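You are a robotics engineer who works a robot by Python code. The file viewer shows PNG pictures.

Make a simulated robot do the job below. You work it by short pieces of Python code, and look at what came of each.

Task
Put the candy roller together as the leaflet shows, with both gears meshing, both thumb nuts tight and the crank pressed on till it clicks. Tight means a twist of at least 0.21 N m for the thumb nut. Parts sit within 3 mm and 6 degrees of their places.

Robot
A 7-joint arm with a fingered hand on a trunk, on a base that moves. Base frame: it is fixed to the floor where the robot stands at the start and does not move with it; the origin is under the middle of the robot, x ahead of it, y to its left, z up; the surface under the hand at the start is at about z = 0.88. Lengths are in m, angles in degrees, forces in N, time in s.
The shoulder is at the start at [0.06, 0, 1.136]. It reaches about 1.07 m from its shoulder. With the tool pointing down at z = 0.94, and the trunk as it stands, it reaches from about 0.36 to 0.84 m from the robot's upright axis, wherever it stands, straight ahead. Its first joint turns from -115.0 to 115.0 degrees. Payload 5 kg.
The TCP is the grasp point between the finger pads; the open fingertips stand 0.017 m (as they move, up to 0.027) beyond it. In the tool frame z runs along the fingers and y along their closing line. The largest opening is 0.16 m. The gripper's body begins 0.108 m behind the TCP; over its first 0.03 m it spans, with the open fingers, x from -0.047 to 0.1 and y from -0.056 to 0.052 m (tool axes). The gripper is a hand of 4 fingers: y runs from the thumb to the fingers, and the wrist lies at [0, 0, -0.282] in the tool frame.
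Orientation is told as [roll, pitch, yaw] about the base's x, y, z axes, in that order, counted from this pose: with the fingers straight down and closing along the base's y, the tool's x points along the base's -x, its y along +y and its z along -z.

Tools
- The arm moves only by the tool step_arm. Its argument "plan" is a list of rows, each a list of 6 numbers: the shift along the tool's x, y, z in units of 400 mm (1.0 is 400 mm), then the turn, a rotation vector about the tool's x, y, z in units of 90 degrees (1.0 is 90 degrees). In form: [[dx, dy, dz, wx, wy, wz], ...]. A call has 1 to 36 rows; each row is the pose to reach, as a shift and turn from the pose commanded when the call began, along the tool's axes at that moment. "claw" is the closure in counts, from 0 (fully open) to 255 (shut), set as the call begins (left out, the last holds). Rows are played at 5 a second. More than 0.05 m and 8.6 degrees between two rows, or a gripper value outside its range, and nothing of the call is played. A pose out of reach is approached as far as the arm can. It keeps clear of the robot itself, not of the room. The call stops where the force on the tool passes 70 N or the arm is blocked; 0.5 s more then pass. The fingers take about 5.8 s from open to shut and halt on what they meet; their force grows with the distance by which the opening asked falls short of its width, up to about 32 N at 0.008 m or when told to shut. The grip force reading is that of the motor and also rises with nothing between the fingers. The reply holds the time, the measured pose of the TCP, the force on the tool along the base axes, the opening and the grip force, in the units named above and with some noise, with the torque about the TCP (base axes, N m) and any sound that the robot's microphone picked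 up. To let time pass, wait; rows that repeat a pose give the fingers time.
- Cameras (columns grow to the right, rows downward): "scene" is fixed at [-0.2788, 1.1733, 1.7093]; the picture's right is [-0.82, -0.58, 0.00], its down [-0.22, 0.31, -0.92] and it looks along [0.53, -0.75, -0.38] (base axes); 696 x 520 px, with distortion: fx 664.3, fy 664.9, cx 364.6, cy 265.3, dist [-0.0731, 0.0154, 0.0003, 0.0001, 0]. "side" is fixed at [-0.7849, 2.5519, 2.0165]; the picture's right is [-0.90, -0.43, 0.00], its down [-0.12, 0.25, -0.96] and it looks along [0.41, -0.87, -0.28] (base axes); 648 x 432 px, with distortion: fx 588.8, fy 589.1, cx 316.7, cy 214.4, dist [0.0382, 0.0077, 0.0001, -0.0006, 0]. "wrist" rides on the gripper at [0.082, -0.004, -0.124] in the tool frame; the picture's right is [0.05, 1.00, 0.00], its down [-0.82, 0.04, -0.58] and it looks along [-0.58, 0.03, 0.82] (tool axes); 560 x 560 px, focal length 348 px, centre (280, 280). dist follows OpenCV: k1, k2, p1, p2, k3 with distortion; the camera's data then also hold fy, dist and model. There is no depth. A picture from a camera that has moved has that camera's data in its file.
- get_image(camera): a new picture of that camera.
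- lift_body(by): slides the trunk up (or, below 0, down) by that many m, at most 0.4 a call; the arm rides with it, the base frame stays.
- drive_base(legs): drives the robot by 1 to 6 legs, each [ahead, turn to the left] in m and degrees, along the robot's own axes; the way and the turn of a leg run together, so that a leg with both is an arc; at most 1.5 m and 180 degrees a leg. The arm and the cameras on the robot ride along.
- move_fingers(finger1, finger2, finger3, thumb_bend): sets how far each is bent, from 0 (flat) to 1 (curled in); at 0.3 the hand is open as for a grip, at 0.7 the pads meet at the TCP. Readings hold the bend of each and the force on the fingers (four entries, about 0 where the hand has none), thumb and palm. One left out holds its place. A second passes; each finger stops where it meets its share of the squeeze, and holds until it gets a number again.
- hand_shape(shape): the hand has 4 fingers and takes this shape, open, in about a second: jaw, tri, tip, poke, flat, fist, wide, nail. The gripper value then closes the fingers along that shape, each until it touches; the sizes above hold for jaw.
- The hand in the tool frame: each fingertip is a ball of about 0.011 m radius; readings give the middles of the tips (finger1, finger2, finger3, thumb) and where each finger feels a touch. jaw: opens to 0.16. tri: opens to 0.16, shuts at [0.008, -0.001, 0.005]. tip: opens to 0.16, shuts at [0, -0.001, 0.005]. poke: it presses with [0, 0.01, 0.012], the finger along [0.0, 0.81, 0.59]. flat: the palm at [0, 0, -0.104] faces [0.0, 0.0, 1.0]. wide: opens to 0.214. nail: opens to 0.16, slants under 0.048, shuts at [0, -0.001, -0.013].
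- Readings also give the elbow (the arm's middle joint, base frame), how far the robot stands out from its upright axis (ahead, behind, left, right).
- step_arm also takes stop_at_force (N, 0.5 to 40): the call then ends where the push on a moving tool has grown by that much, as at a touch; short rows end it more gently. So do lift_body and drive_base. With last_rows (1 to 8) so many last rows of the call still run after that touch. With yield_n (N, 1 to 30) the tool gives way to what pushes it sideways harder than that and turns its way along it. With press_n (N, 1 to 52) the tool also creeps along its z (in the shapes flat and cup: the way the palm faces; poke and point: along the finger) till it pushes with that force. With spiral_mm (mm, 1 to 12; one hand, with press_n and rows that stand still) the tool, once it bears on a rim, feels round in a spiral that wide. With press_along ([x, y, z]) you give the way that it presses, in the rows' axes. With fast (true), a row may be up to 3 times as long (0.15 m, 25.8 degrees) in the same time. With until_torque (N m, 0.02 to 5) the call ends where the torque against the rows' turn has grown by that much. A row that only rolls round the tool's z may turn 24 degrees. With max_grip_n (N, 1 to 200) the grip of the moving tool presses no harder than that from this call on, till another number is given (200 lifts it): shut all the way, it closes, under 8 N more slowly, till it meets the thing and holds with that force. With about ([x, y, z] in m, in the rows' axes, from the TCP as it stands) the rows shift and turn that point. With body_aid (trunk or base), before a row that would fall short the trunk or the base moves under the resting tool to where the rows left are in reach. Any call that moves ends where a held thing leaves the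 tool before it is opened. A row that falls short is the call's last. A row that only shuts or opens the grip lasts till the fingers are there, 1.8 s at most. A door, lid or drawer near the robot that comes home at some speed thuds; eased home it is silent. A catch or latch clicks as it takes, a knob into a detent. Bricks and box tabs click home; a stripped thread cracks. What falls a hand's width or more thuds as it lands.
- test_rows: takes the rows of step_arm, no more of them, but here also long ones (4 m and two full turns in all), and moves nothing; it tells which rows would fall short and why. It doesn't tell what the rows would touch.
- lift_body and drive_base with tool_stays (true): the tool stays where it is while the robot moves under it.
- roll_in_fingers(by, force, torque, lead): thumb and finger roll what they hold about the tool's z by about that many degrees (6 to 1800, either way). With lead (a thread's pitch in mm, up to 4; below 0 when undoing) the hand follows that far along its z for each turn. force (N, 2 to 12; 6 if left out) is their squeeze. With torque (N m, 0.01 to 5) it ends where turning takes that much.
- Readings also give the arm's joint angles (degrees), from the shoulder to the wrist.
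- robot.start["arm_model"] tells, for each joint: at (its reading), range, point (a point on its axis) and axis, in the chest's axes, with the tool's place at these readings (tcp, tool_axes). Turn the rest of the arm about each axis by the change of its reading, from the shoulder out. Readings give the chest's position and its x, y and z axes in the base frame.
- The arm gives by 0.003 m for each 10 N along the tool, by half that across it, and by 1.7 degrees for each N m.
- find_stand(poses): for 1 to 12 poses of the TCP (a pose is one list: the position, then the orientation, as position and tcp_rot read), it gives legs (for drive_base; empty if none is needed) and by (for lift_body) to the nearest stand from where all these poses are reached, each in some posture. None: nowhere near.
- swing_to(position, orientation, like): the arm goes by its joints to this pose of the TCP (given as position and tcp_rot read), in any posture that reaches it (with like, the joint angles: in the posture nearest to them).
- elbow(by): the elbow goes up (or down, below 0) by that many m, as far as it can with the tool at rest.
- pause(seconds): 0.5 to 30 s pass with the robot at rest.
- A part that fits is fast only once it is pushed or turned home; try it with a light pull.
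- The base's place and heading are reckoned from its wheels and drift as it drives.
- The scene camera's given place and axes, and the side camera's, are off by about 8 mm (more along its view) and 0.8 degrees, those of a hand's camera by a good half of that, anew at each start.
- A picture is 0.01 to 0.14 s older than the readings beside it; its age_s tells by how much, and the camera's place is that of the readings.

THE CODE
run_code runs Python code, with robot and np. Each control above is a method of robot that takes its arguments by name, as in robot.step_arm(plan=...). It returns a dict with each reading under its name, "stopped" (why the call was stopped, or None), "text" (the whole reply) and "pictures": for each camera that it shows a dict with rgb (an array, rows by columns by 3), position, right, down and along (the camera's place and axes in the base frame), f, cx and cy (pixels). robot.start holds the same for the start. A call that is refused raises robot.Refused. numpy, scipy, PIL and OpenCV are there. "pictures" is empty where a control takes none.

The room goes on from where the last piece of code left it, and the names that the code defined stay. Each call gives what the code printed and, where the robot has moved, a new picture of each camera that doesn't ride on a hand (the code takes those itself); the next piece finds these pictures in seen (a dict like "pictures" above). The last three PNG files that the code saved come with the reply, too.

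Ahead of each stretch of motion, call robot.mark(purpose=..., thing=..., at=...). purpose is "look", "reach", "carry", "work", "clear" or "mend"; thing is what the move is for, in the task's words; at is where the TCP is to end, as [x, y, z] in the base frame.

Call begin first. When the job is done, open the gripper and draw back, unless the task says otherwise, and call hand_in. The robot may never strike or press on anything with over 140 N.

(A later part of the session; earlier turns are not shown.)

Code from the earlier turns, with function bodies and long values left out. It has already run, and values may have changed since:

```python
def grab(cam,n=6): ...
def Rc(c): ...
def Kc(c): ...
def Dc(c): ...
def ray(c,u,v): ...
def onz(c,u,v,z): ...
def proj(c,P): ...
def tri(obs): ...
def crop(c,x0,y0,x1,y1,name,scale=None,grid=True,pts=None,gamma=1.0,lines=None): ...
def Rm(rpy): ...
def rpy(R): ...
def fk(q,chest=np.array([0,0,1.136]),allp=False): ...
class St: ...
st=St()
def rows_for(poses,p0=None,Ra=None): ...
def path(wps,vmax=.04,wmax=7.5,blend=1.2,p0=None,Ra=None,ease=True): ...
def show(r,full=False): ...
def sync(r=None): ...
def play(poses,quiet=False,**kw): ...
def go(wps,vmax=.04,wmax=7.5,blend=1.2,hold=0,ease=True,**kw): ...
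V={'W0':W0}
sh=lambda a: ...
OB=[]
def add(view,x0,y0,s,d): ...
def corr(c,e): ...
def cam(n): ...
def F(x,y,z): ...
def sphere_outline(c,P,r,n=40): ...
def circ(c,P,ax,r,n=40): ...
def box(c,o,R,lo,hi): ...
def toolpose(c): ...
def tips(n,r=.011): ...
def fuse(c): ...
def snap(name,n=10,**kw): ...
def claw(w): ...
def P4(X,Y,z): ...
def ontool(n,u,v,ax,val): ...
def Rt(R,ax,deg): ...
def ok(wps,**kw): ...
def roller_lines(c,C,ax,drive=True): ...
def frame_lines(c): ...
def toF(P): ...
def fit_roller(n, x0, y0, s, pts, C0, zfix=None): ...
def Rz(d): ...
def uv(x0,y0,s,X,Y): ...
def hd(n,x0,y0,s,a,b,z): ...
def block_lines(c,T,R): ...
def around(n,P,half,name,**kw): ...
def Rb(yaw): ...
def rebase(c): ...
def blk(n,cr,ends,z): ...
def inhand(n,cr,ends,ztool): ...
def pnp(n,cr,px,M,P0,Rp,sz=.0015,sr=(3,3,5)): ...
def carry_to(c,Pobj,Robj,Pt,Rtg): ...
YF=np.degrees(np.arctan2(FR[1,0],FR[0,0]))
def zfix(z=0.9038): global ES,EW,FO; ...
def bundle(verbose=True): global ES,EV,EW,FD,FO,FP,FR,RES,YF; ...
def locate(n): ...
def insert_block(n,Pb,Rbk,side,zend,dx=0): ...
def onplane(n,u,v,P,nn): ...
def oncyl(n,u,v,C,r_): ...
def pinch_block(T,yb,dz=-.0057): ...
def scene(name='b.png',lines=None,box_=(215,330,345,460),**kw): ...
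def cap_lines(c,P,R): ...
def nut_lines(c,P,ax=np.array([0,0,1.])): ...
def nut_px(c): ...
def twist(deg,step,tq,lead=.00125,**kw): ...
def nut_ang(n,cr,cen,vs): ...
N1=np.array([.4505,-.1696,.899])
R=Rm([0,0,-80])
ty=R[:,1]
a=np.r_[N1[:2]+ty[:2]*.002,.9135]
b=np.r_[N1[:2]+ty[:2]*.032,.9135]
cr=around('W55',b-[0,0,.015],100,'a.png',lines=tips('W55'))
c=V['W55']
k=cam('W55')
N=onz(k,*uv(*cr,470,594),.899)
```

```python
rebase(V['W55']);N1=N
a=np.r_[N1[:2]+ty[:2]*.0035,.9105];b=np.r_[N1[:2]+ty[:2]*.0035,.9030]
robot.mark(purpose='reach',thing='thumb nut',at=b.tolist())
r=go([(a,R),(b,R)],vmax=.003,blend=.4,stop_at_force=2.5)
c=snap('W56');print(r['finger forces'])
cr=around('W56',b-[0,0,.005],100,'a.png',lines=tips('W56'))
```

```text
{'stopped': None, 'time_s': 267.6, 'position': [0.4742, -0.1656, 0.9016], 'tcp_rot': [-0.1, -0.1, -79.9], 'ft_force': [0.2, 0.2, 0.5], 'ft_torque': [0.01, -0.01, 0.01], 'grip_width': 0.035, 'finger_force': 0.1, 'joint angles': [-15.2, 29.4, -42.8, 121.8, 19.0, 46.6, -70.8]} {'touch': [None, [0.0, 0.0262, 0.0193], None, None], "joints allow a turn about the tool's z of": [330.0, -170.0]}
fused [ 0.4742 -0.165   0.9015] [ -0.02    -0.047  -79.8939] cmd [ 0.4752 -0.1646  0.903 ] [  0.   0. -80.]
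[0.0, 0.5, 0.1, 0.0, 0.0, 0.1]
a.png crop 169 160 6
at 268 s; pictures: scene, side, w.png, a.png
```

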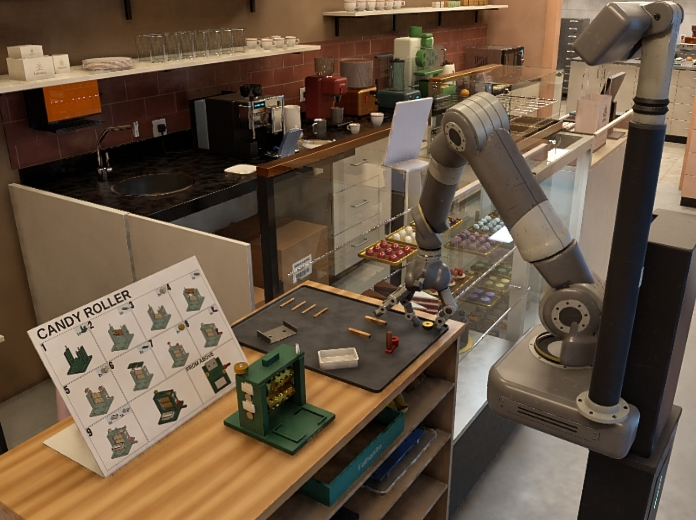

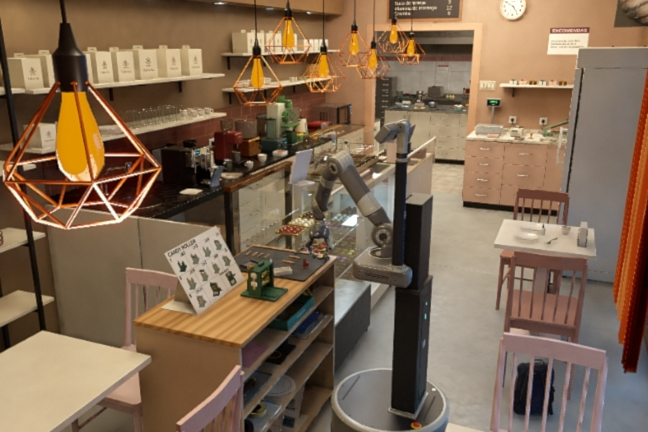

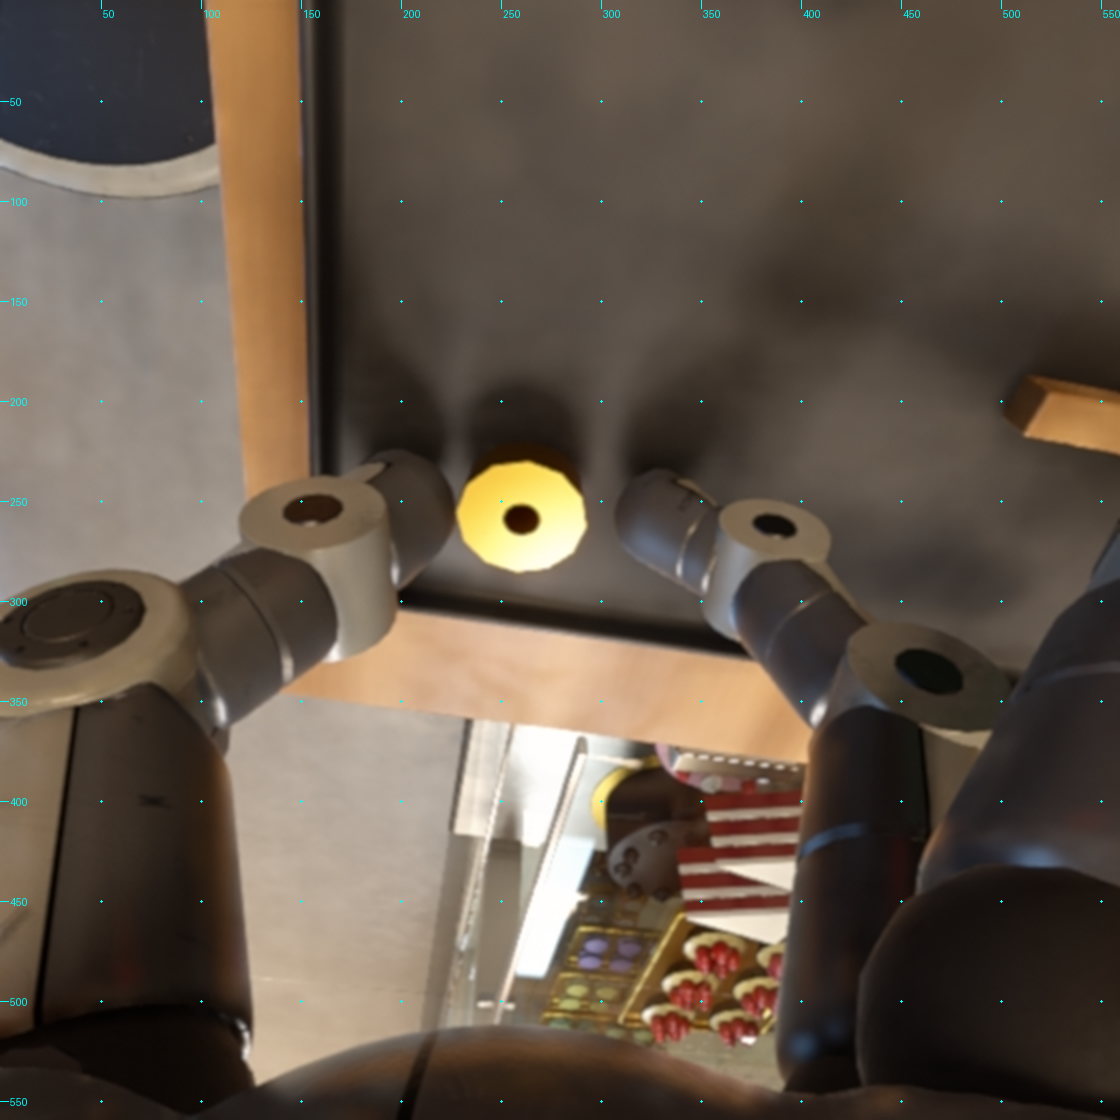

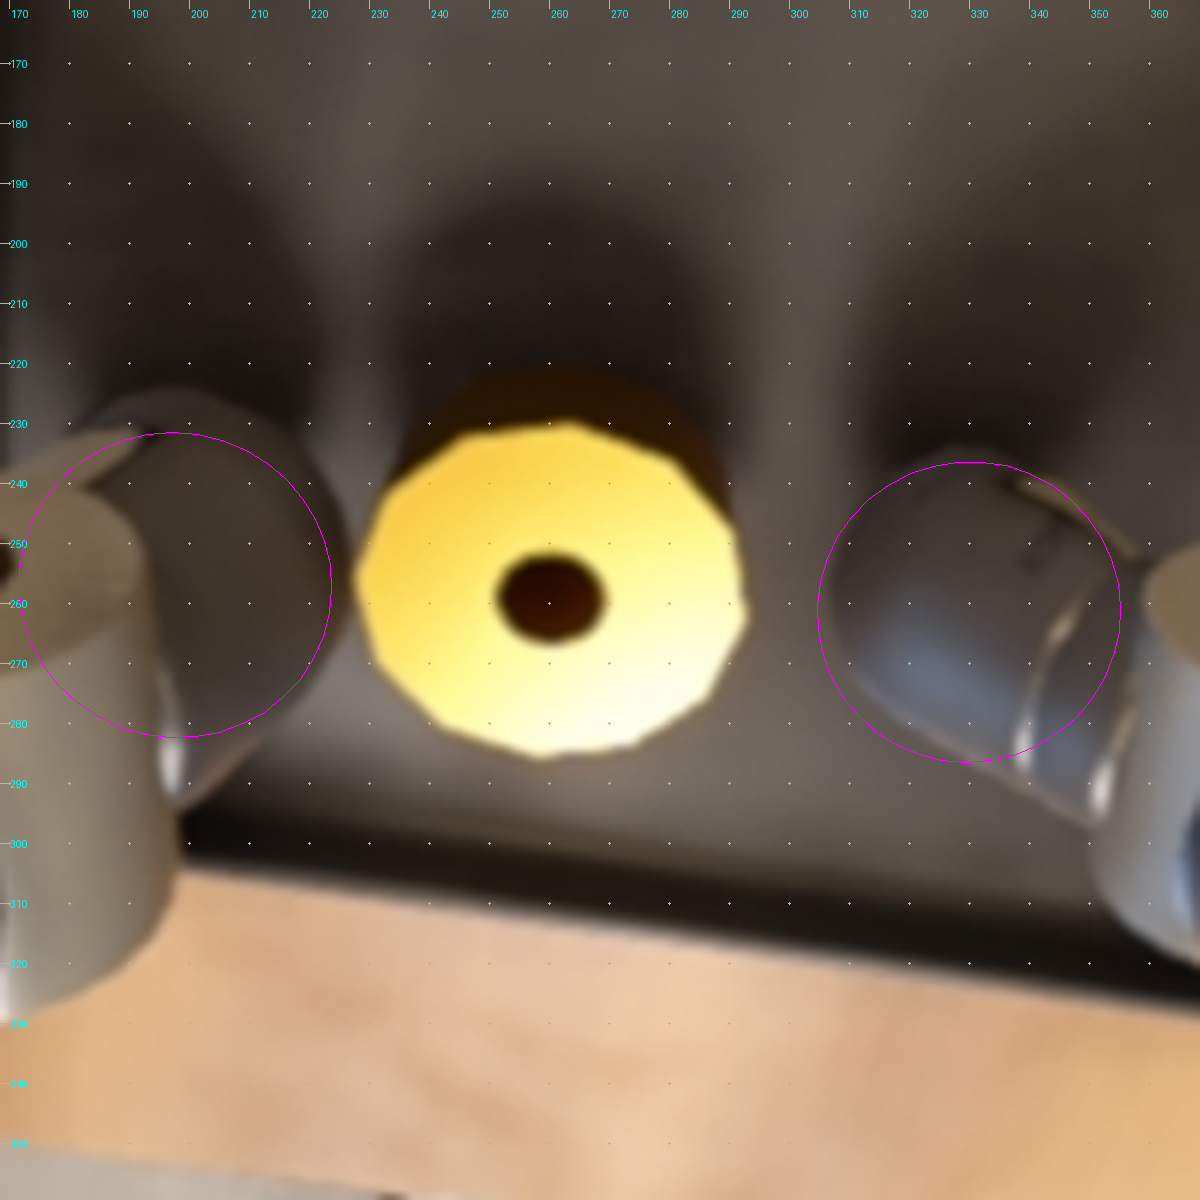

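```python
c=V['W56'];k=cam('W56')
crop(c,460,150,560,250,'a.png',scale=8,gamma=.7)
print('rim top',[onz(k,u/2,v/2,.893) for u,v in[(410,610),(720,657)]])
k5=cam('W55');k4=cam('W54')
print('rim top',[onz(k4,u/2,v/2,.893) for u,v in[(520,530),(840,583),(1050,610)]])
for a4,a5,a6 in[((1075,330),(975,378),(1025,385)),((1062,368),(958,422),(1008,432))]:
    print(tri([(k4,a4[0]/2,a4[1]/2),(k5,a5[0]/2,a5[1]/2),(k,a6[0]/2,a6[1]/2)]))
for yaw in(-80,-84,-88):
    Rr=Rm([0,0,yaw]);print(yaw,[c['tp']+Rr@np.array([s*.03,y,z]) for s in(1,-1) for y,z in[(.095,.005),(.11,-.003)]])
```

```text
rim top [array([ 0.4502, -0.2006,  0.893 ]), array([ 0.5304, -0.1976,  0.893 ])]
rim top [array([ 0.4458, -0.2038,  0.893 ]), array([ 0.5467, -0.2004,  0.893 ]), array([ 0.6165, -0.1952,  0.893 ])]
(array([ 0.5817, -0.1186,  0.8717]), [array([-3.7, -0.1]), array([-1.7, -0.5]), array([6.1, 0.9])])
(array([ 0.5762, -0.1267,  0.8829]), [array([-3.7, -0.1]), array([-1.9, -0.6]), array([6.4, 1. ])])
-80 [array([ 0.5625, -0.1189,  0.8965]), array([ 0.5773, -0.1163,  0.9045]), array([ 0.5729, -0.178 ,  0.8965]), array([ 0.5877, -0.1754,  0.9045])]
-84 [array([ 0.5655, -0.1252,  0.8965]), array([ 0.5804, -0.1237,  0.9045]), array([ 0.5718, -0.1849,  0.8965]), array([ 0.5867, -0.1833,  0.9045])]
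-88 [array([ 0.5681, -0.1317,  0.8965]), array([ 0.583 , -0.1312,  0.9045]), array([ 0.5702, -0.1917,  0.8965]), array([ 0.5851, -0.1911,  0.9045])]
at 268 s; pictures: a.png
```

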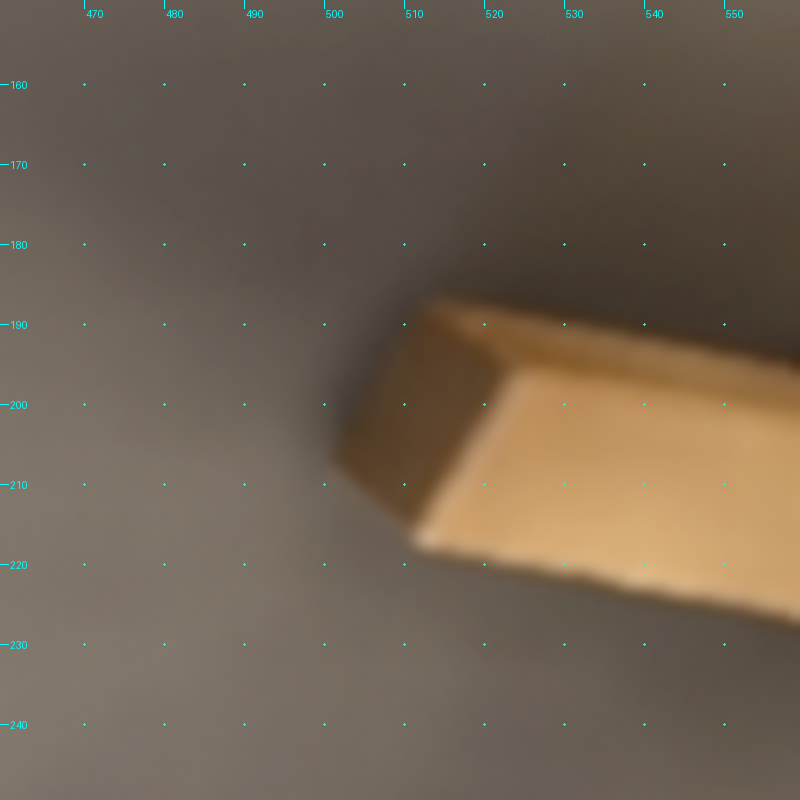

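```python
rebase(V['W56'])
robot.mark(purpose='reach',thing='thumb nut',at=st.p.tolist())
r=play([(st.p-ty*.001,st.R)]*4,claw=255,max_grip_n=8);print(r['finger forces'],r['fingertips'])
p0=st.p.copy()
if r['finger_force']>2 and r['grip_width']>.02:
    robot.mark(purpose='carry',thing='thumb nut',at=F(-FD['sx'],-FD['sy'],.172).tolist())
    r=go([(p0+[0,0,.04],st.R)],vmax=.008);print(r['finger forces'],r['fingertips'])
c=snap('W57');print(nut_px(c))
cr=around('W57',c['tp']-[0,0,.005],100,'a.png',lines=tips('W57'))
```

```text
{'stopped': None, 'time_s': 268.9, 'position': [0.4729, -0.1655, 0.9009], 'tcp_rot': [-0.1, -0.1, -79.9], 'ft_force': [0.9, 1.0, -0.4], 'ft_torque': [0.02, 0.03, 0.01], 'grip_width': 0.0236, 'finger_force': 7.9, 'joint angles': [-15.1, 29.3, -42.8, 121.9, 19.0, 46.6, -70.9]} {'mean force': [-0.09, -0.17, 0.27], 'touch': [None, [-0.0003, 0.0119, 0.0062], None, [-0.0007, -0.0154, 0.0057]], "joints allow a turn about the tool's z of": [330.0, -170.0]}
[0.0, 5.9, 0.0, 0.0, 6.1, 0.0] [[0.03, 0.1165, -0.0071], [0.0, 0.0207, 0.0052], [-0.0302, 0.1173, -0.0094], [-0.0002, -0.0247, 0.0037]]
{'stopped': None, 'time_s': 270.7, 'position': [0.4745, -0.1651, 0.9434], 'tcp_rot': [0.0, -0.1, -79.9], 'ft_force': [0.5, 0.4, -0.7], 'ft_torque': [-0.01, 0.01, -0.02], 'grip_width': 0.0232, 'finger_force': 8.5, 'joint angles': [-19.2, 25.2, -47.5, 121.0, 12.8, 52.0, -68.7]} {'touch': [None, [0.0013, 0.0118, 0.0063], None, [-0.0004, -0.0136, 0.0037]], "joints allow a turn about the tool's z of": [340.0, -120.0]}
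[0.0, 6.2, 0.0, 0.0, 6.1, 0.0] [[0.0302, 0.0968, 0.0034], [0.0, 0.0207, 0.0052], [-0.0302, 0.0947, 0.0054], [-0.0002, -0.0247, 0.0037]]
fused [ 0.4737 -0.1658  0.9437] [ -0.0151  -0.0294 -79.9157] cmd [ 0.4732 -0.1652  0.9415] [ -0.02    -0.047  -79.8939]
(np.float64(264.9634302500753), np.float64(259.05133323290147), np.float64(207.4375))
a.png crop 167 159 6
at 271 s; pictures: scene, side, w.png, a.png
```

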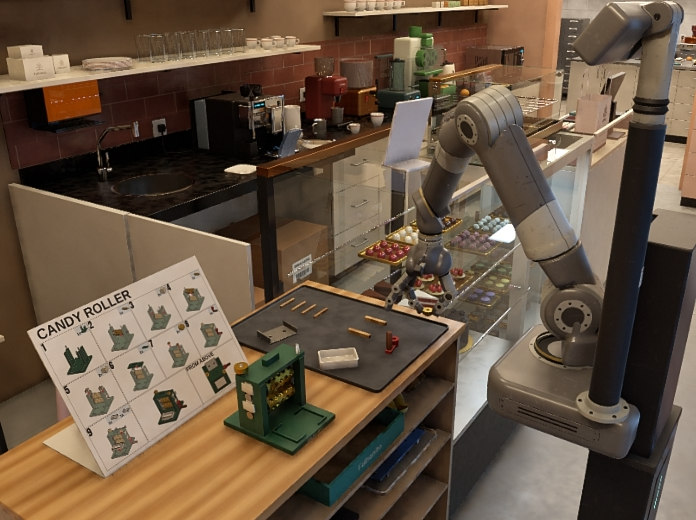

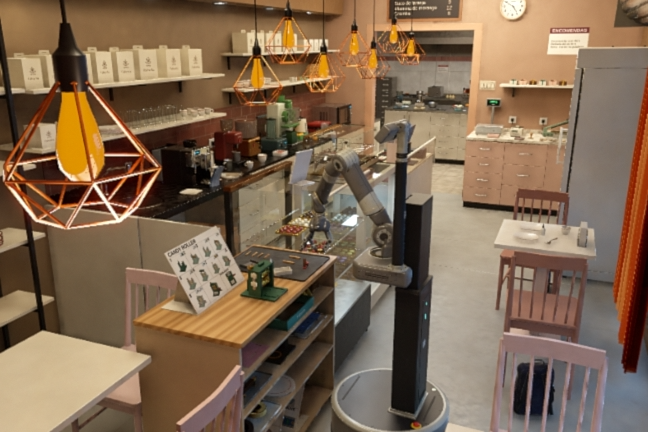

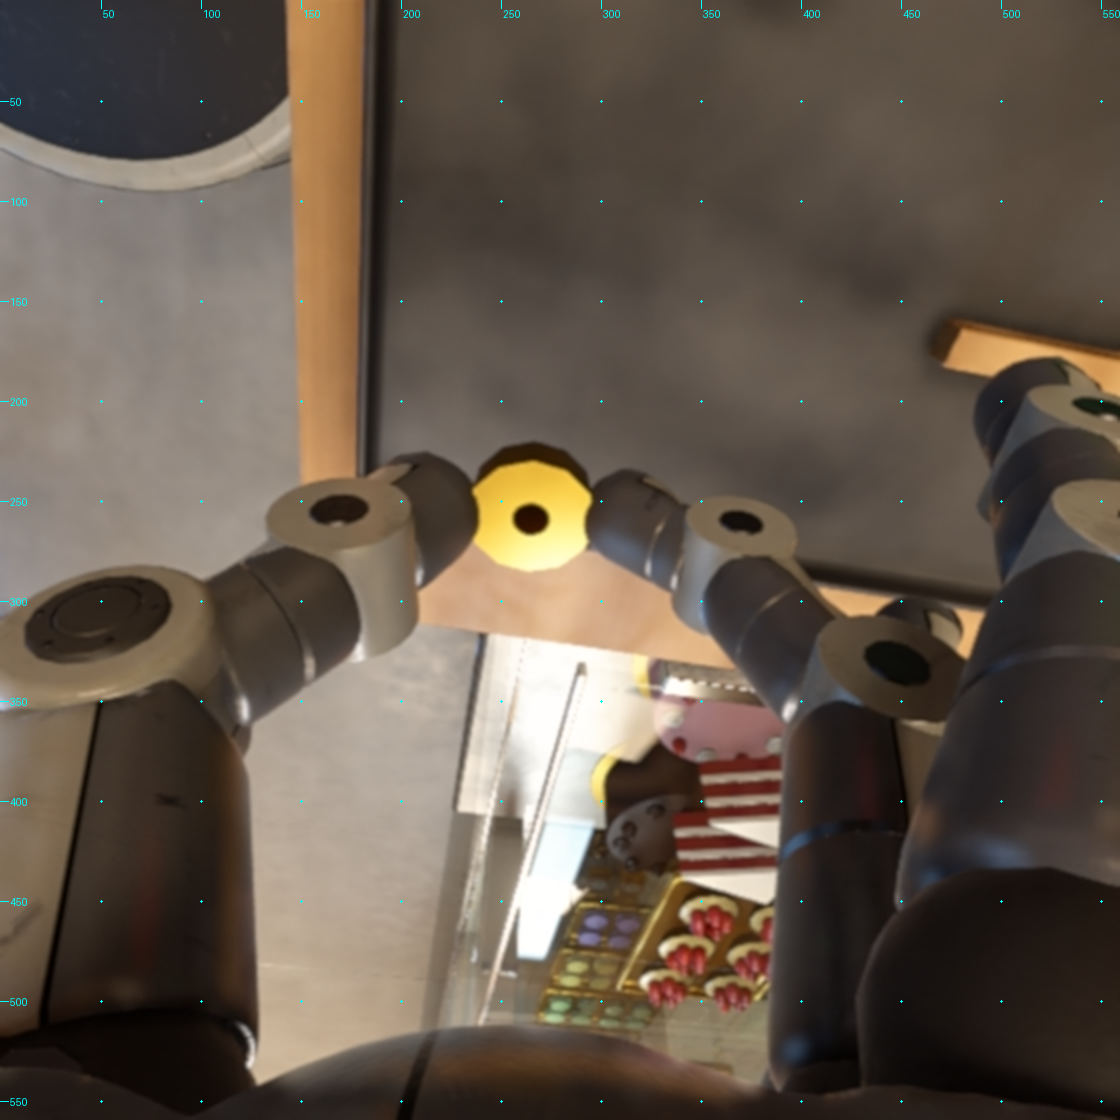

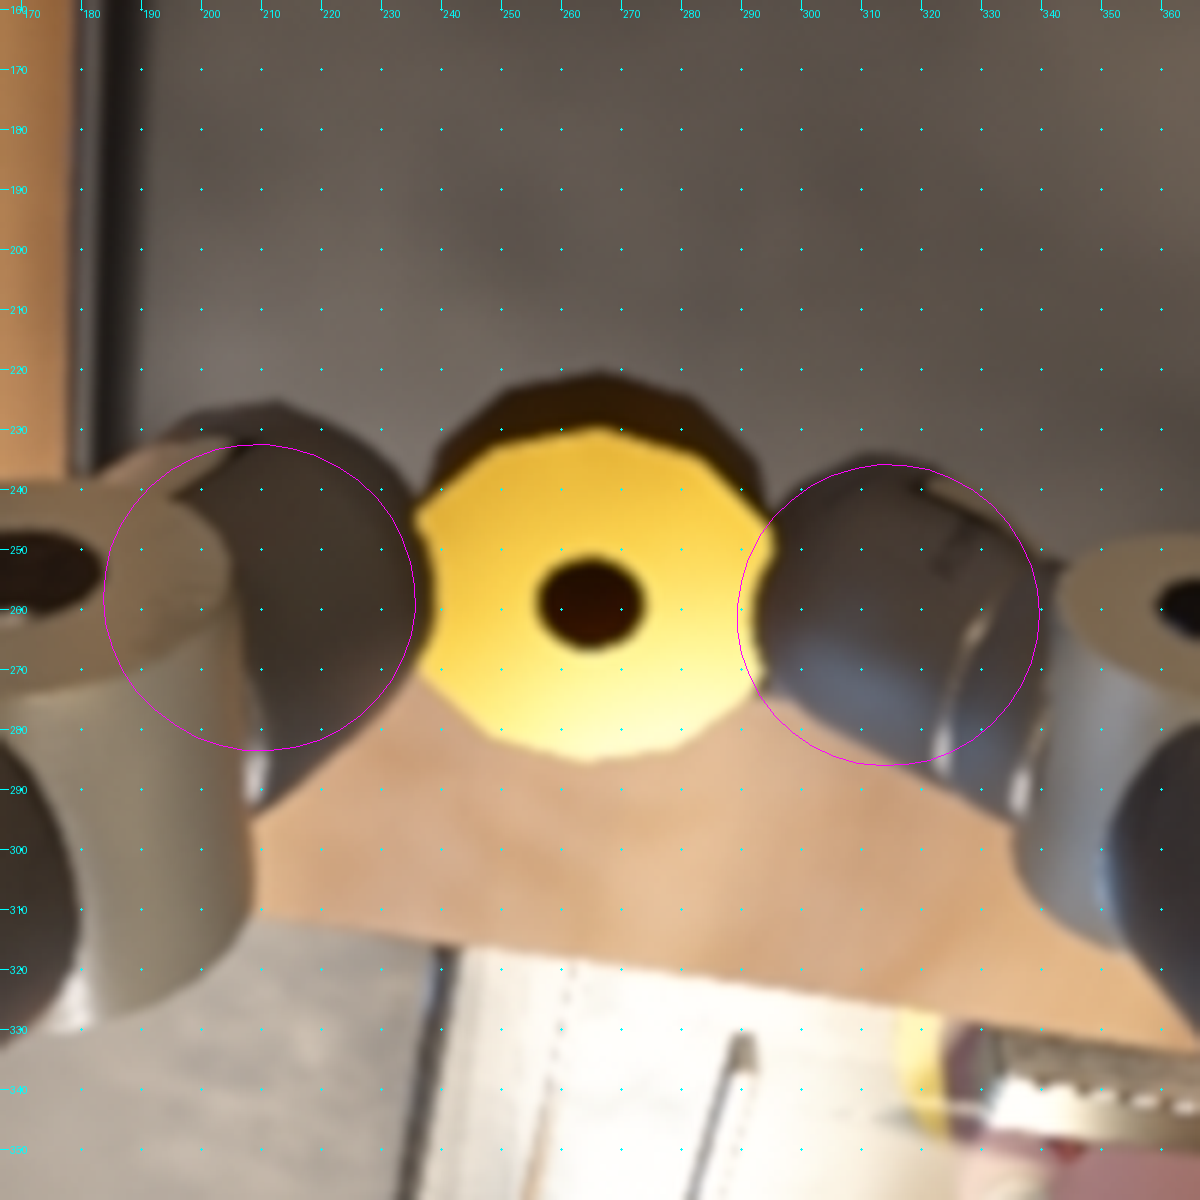

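```python
c=V['W57'];rebase(c)
Pn=onz(cam('W57'),*nut_px(c)[:2],c['tp'][2]-.003);nin=c['tR'].T@(Pn-c['tp']);print('nut in tool',nin)
SR=F(-FD['sx'],-FD['sy'],0)
R=Rm([0,0,-58]);T=F(-FD['sx'],-FD['sy'],.178)-np.r_[(R@nin)[:2],0]
wps=[([.485,-.11,1.03],[0,0,-76]),([.505,.12,1.09],[0,0,-64]),(T+[0,-.01,.02],R),(T,R)]
if ok(wps):
    robot.mark(purpose='carry',thing='thumb nut',at=T.tolist())
    r=go(wps,vmax=.035)
    c=snap('W58');print(nut_px(c))
    cr=around('W58',T-[0,0,.02],150,'a.png',lines=frame_lines(cam('W58')),gamma=.7)
```

```text
nut in tool [ 0.0012 -0.001   0.003 ]
every row is in reach
{'stopped': None, 'time_s': 274.5, 'position': [0.5176, 0.2917, 1.0712], 'tcp_rot': [0.2, 0.1, -58.3], 'ft_force': [0.4, -0.9, -0.9], 'ft_torque': [0.0, 0.0, -0.02], 'grip_width': 0.0231, 'finger_force': 7.7, 'joint angles': [-59.8, 23.4, -35.0, 96.0, -6.8, 76.7, -32.5]} {'touch': [None, [0.0007, 0.0125, 0.0063], None, [-0.0012, -0.0138, 0.0042]], "joints allow a turn about the tool's z of": [290.0, -150.0]}
fused [0.518  0.2912 1.0718] [  0.2405   0.156  -58.3317] cmd [0.517  0.2907 1.0702] [  0.   0. -58.]
(np.float64(264.9243430874888), np.float64(259.19098984771574), np.float64(209.3125))
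a.png crop 115 90 4
at 275 s; pictures: scene, side, w.png, a.png
```

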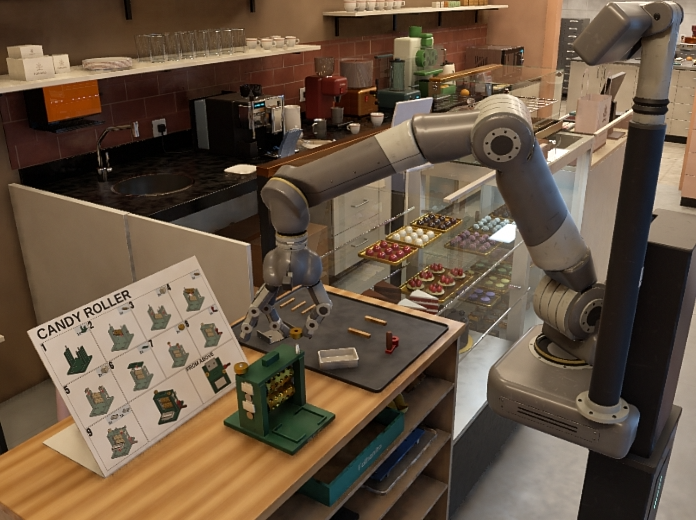

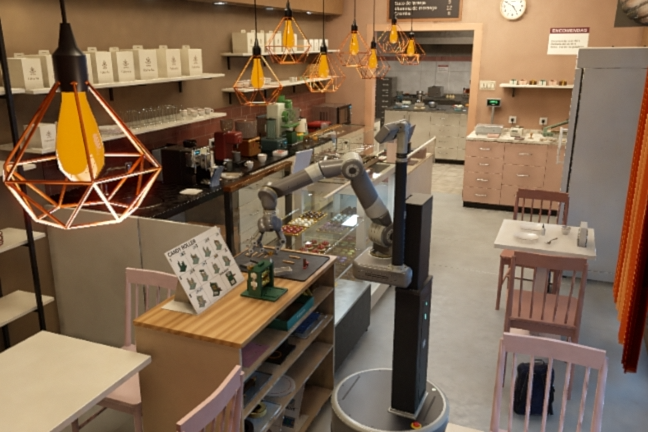

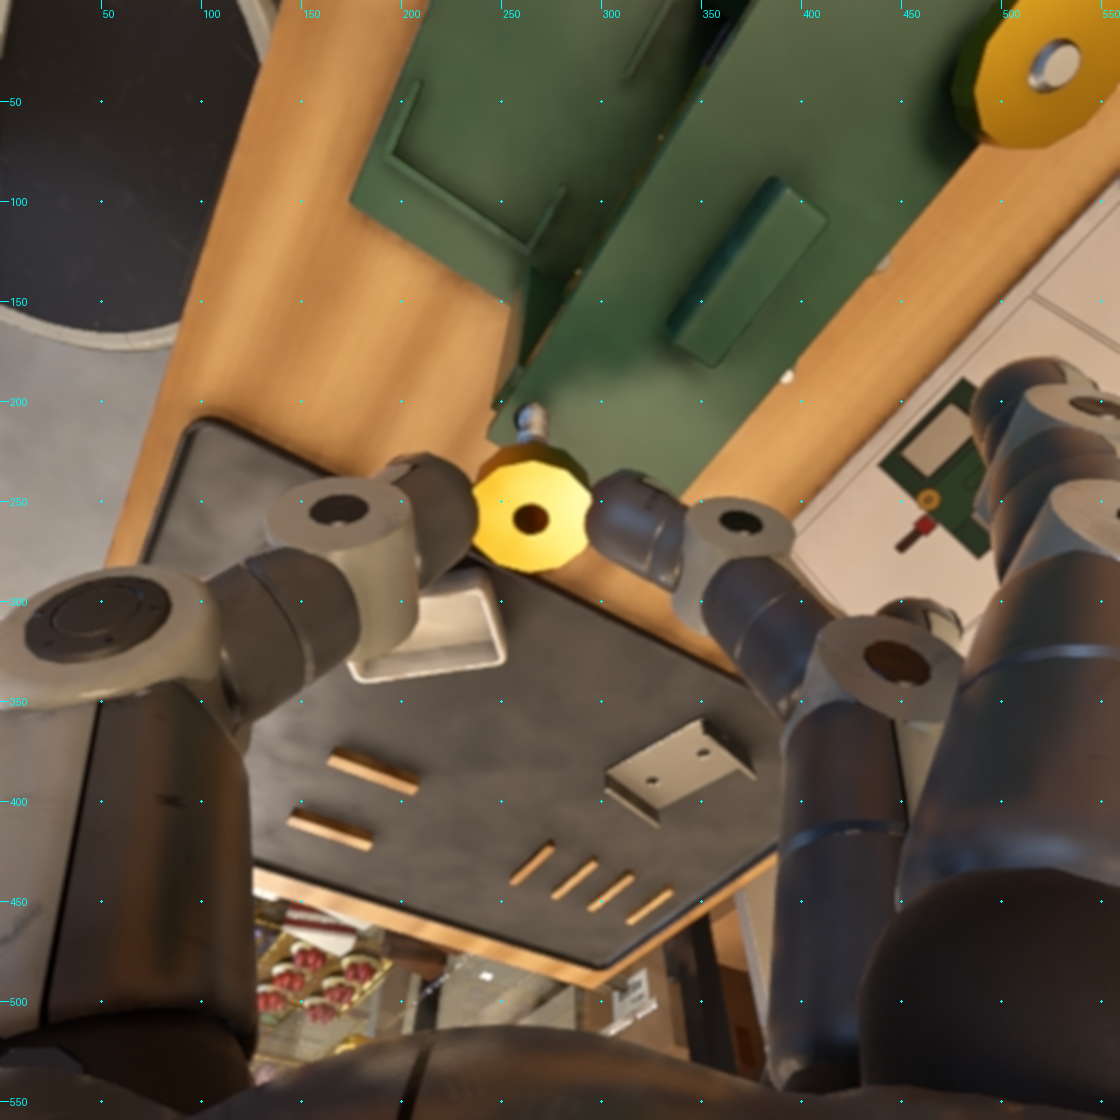

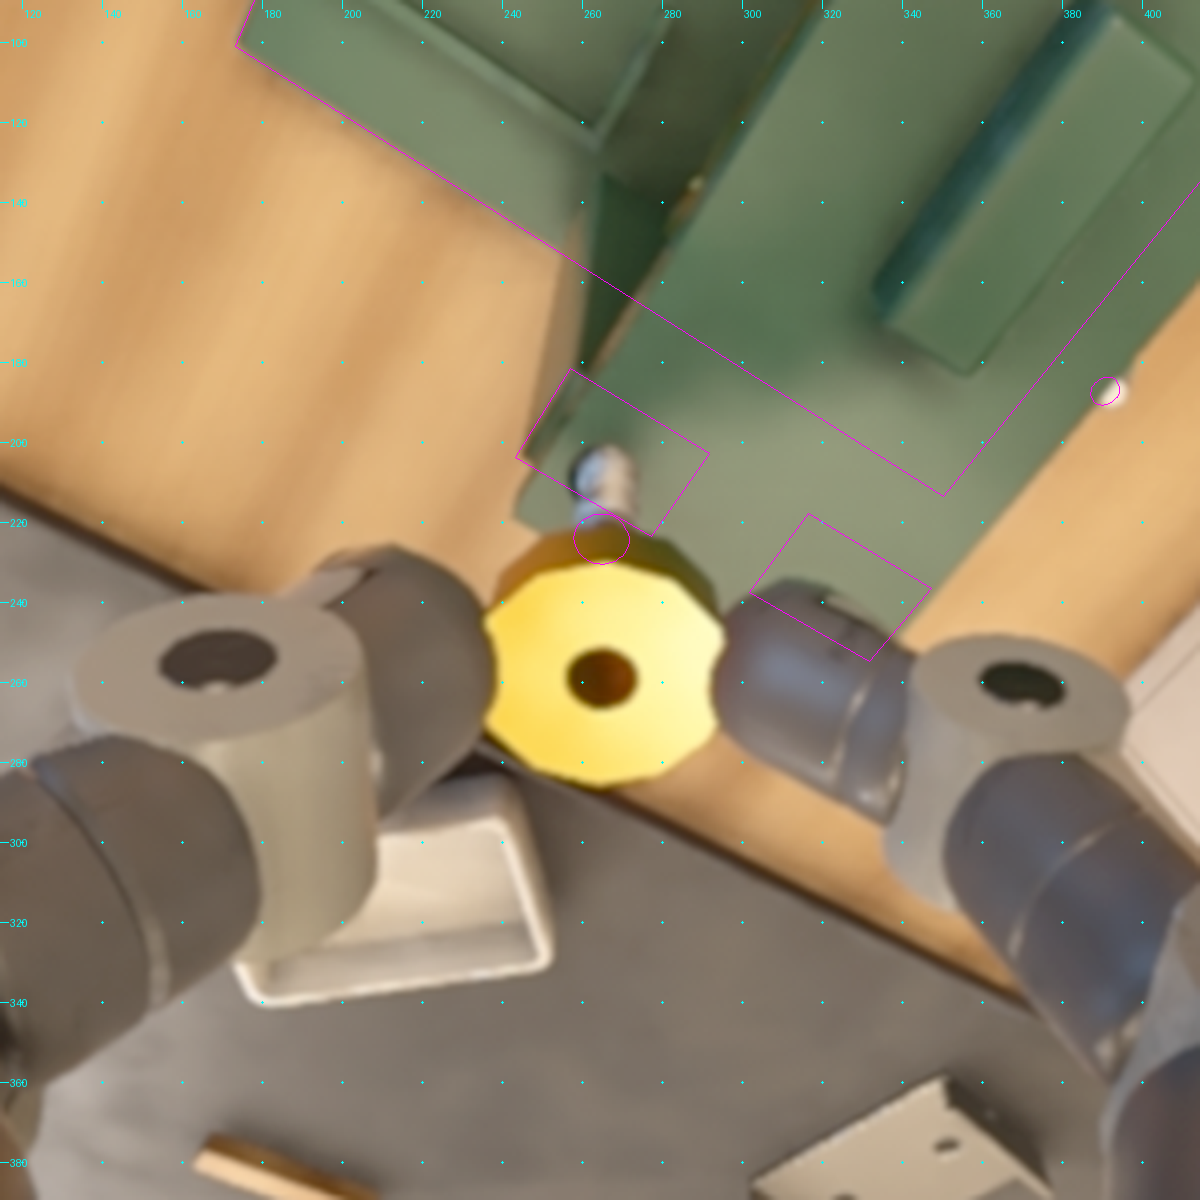

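```python
print(FD);print(sorted(set(k for v,k,u,w in OB)))
k=cam('W58');c=V['W58']
crop(c,460,0,560,100,'a.png',scale=10,lines=frame_lines(k))
crop(c,220,180,320,300,'b.png',scale=10,lines=frame_lines(k)+cap_lines(k,F(0,0,.124),Rz(YF))+[circ(k,F(-FD['sx'],-FD['sy'],.124),[0,0,1],.0035)])
crop(c,160,20,340,160,'c.png',scale=7,lines=frame_lines(k),gamma=.7)
print('rib',[toF(onz(k,u/2,v/2,.138)) for u,v in[(676,345),(713,366),(827,217),(785,183)]])
print(toF(onz(k,*nut_px(c)[:2],c['tp'][2]-.003)),toF(c['tp']))
```

```text
{'a': np.float64(0.008737558930434564), 'b': np.float64(0.031737091218526296), 'c': np.float64(0.05237989853571102), 'd': np.float64(0.06774348206060188), 'h': np.float64(0.11659023753443626), 'hs': np.float64(0.03368445398135965), 'xf': np.float64(-0.10392538762749119), 'xb': np.float64(0.07400948211112333), 'yh': np.float64(0.07101392365833963), 'sx': np.float64(0.02088050036563447), 'sy': np.float64(0.06021279544330114), 'sh': np.float64(0.14366375706418802), 'px': np.float64(0.05587868112359796), 'py': np.float64(0.022037403187225052), 'ph': np.float64(0.06806679140649224)}
['-a,-c,h', '-a,-c,hs', '-a,-d,h', '-a,-d,hs', '-a,c,h', '-a,d,h', '-b,-c,0', '-b,-c,h', '-b,-d,0', '-b,-d,h', '-b,c,0', '-b,c,h', '-b,d,0', '-b,d,h', '-sx,-sy,sh', 'a,-c,h', 'a,-c,hs', 'a,-d,h', 'a,c,h', 'a,c,hs', 'a,d,h', 'b,-c,0', 'b,-c,h', 'b,-d,0', 'b,-d,h', 'b,c,0', 'b,c,h', 'b,d,0', 'b,d,h', 'b1', 'b2', 'b3', 'b4', 'c1', 'c2', 'c3', 'c4', 'capA', 'capB', 'crank', 'feed1', 'feed2', 'handle', 'nut1', 'nut2', 'px,-py,ph', 'px,py,ph', 'r1face', 'r1sh', 'r1tip', 'r2end', 'r2face', 'sx,sy,sh', 'xb,-yh,0', 'xb,yh,0', 'xf,-yh,0', 'xf,yh,0']
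rib [array([ 0.2809, -0.1885, -0.7542]), array([ 0.3499, -0.1837, -0.7542]), array([ 0.347 ,  0.0645, -0.7542]), array([ 0.2691,  0.0643, -0.7542])]
[-0.0198 -0.0598  0.1765] [-0.0184 -0.0603  0.1795]
at 275 s; pictures: a.png, b.png, c.png
```

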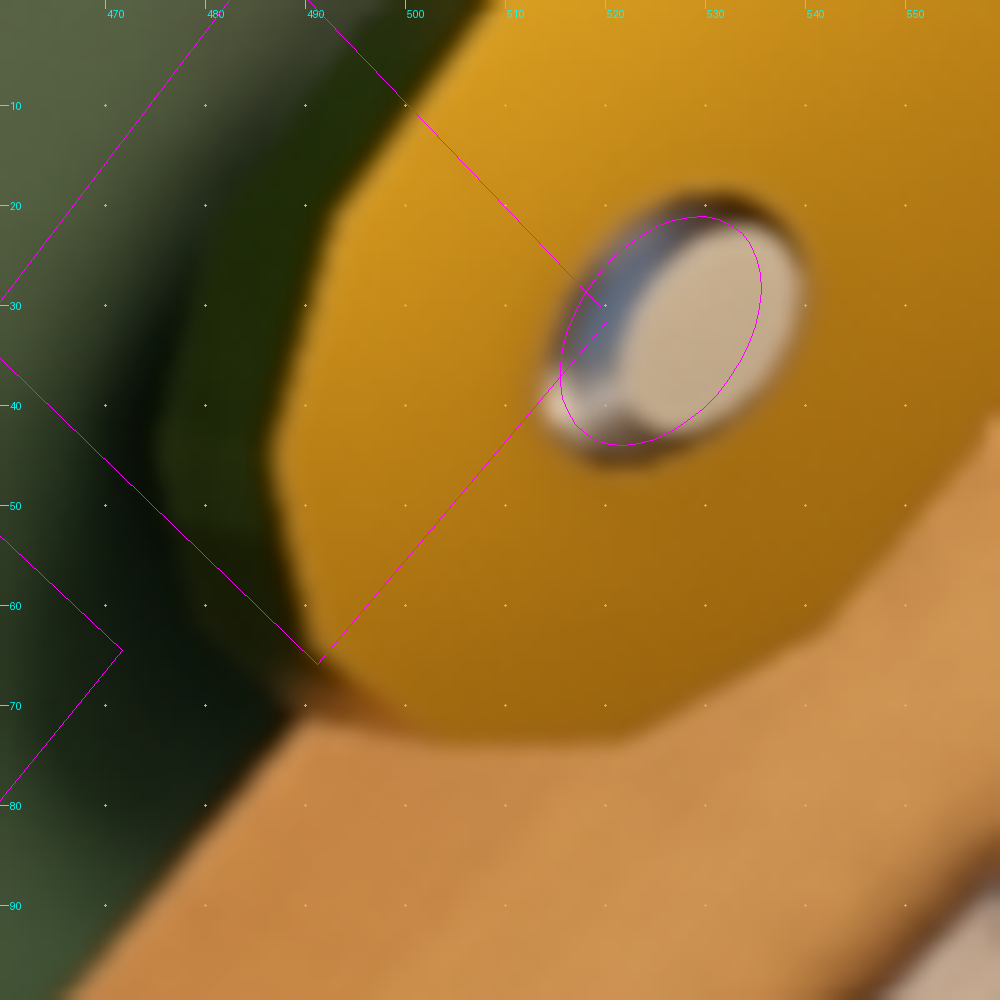

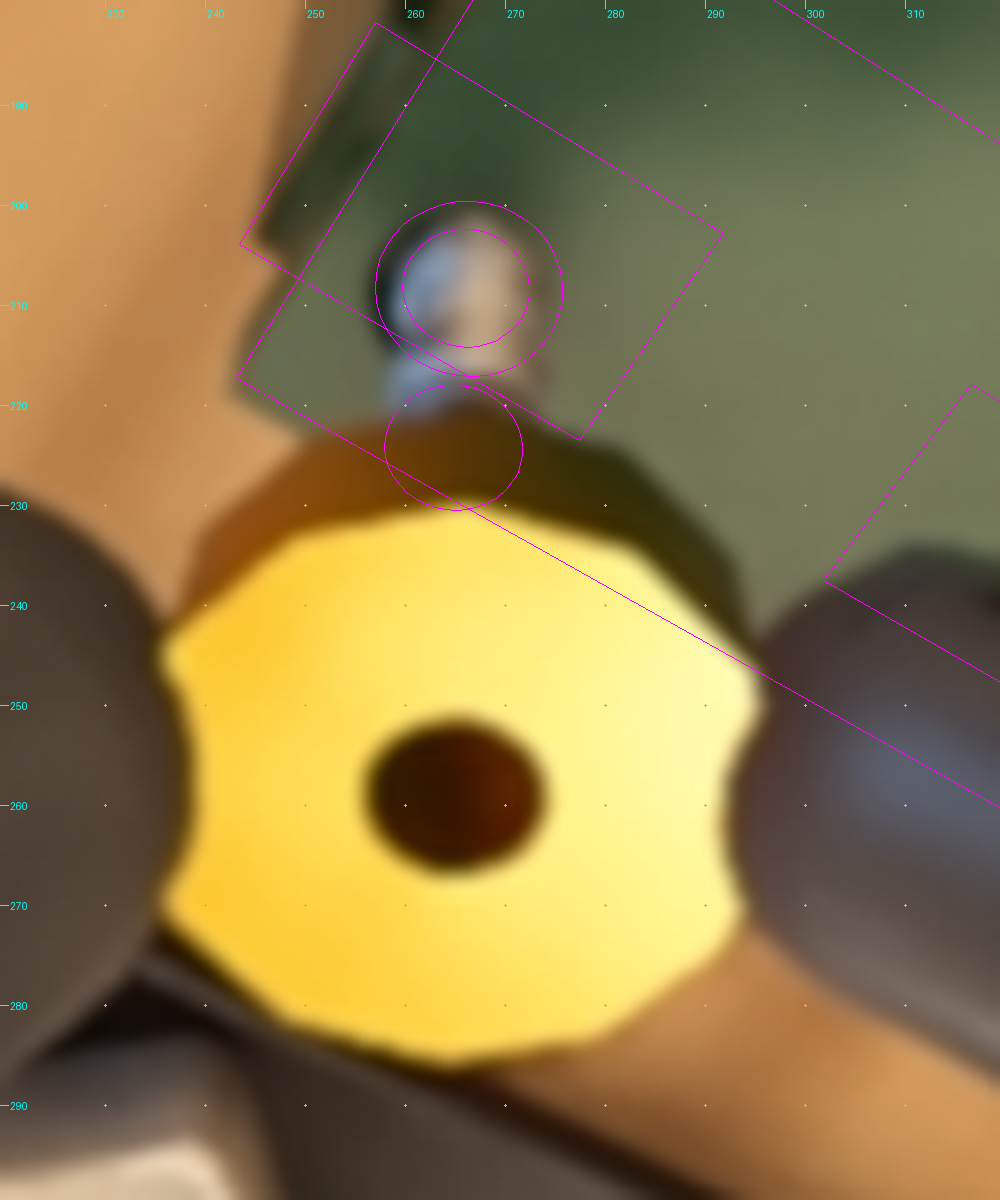

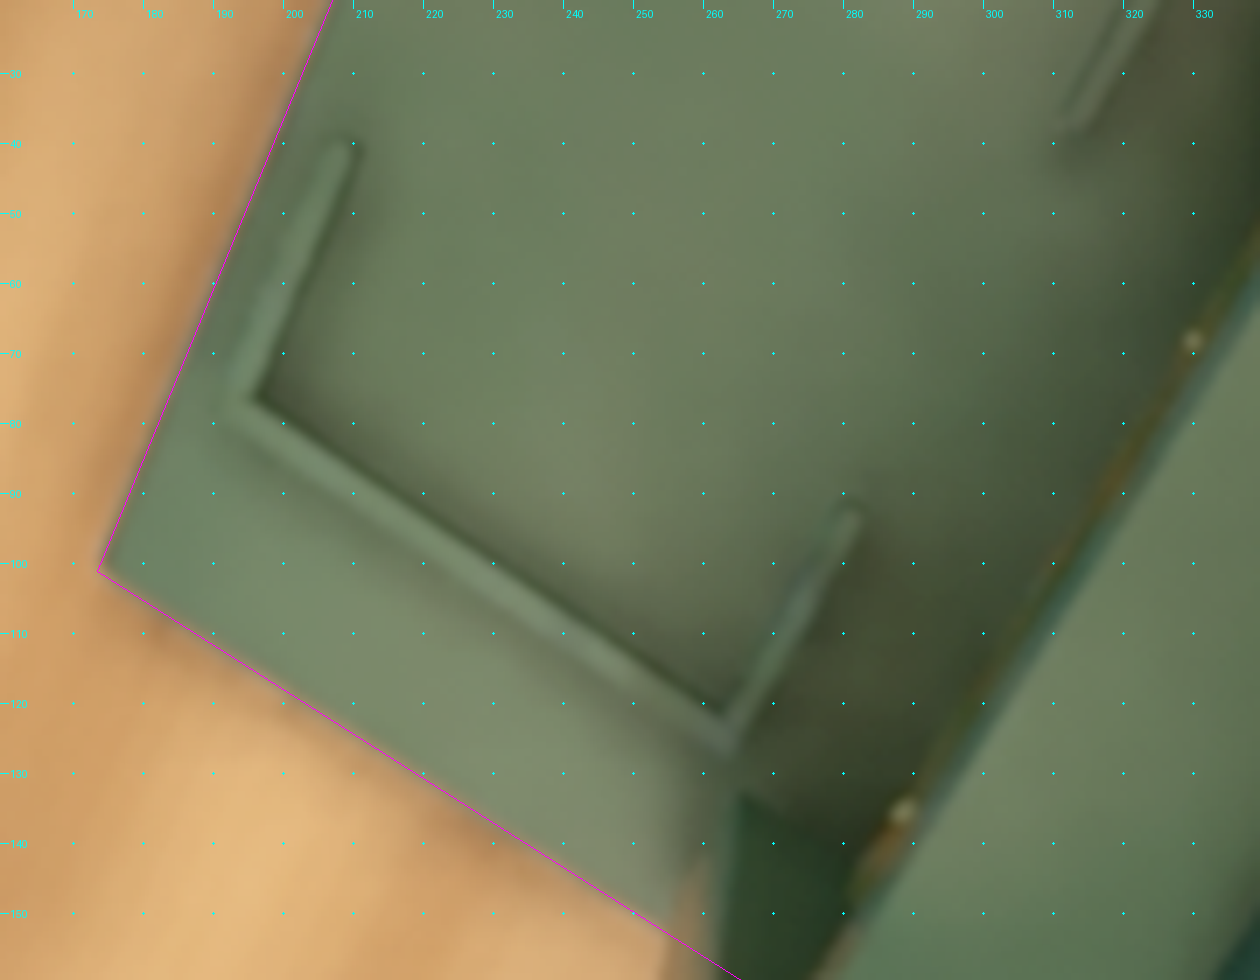

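```python
print('rib',[toF(onz(k,u/2,v/2,FO[2]+.138)) for u,v in[(676,345),(713,366),(827,217),(785,183)]])
print('guides',[toF(onz(k,*uv(160,20,7,X,Y),FO[2]+.004)) for X,Y in[(250,402),(724,718)]])
rebase(c);R=Rm([0,0,-58])
S=F(-.0207,-.0600,0);off=np.r_[(R@nin)[:2],0]
a=S+[0,0,.168]-off;b=S+[0,0,.1455]-off
robot.mark(purpose='carry',thing='thumb nut',at=b.tolist())
r=go([(a,R),(b,R)],vmax=.0025,blend=.5,stop_at_force=2);print(r['finger forces'])
c=snap('W59');print(nut_px(c),toF(c['tp']));k=cam('W59')
cr=around('W59',b,100,'a.png',lines=frame_lines(k),gamma=.7)
```

```text
rib [array([-0.0041, -0.0204,  0.138 ]), array([ 0.0067, -0.0196,  0.138 ]), array([0.0063, 0.0192, 0.138 ]), array([-0.006 ,  0.0192,  0.138 ])]
guides [array([-0.0958, -0.046 ,  0.004 ]), array([-0.0371, -0.0457,  0.004 ])]
{'stopped': "stopped in row 10: the force on the tool changed by as much as was asked; the commanded pose now lies on the row's line, as far along as the tool got", 'time_s': 277.0, 'position': [0.5168, 0.2894, 1.0546], 'tcp_rot': [0.2, 0.2, -57.8], 'ft_force': [-0.5, -0.2, 1.4], 'ft_torque': [0.0, 0.04, 0.0], 'grip_width': 0.0228, 'finger_force': 8.2, 'joint angles': [-60.5, 24.5, -36.2, 97.3, -4.6, 74.4, -33.5]} {'touch': [None, [0.0002, 0.0114, 0.0061], None, [-0.0011, -0.014, 0.0044]], "joints allow a turn about the tool's z of": [290.0, -150.0], 'stopped in row 10': "the force on the tool changed by as much as was asked; the commanded pose now lies on the row's line, as far along as the tool got"}
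[0.1, 6.2, 0.0, 0.0, 6.3, 0.1]
fused [0.5174 0.2891 1.0554] [  0.3221   0.2048 -57.8385] cmd [0.5168 0.2894 1.0546] [  0.2   0.2 -57.8]
(np.float64(265.1356712032168), np.float64(259.6215202598206), np.float64(202.0625)) [-0.0191 -0.0623  0.1632]
a.png crop 169 141 6
at 277 s; pictures: scene, side, w.png, a.png
```

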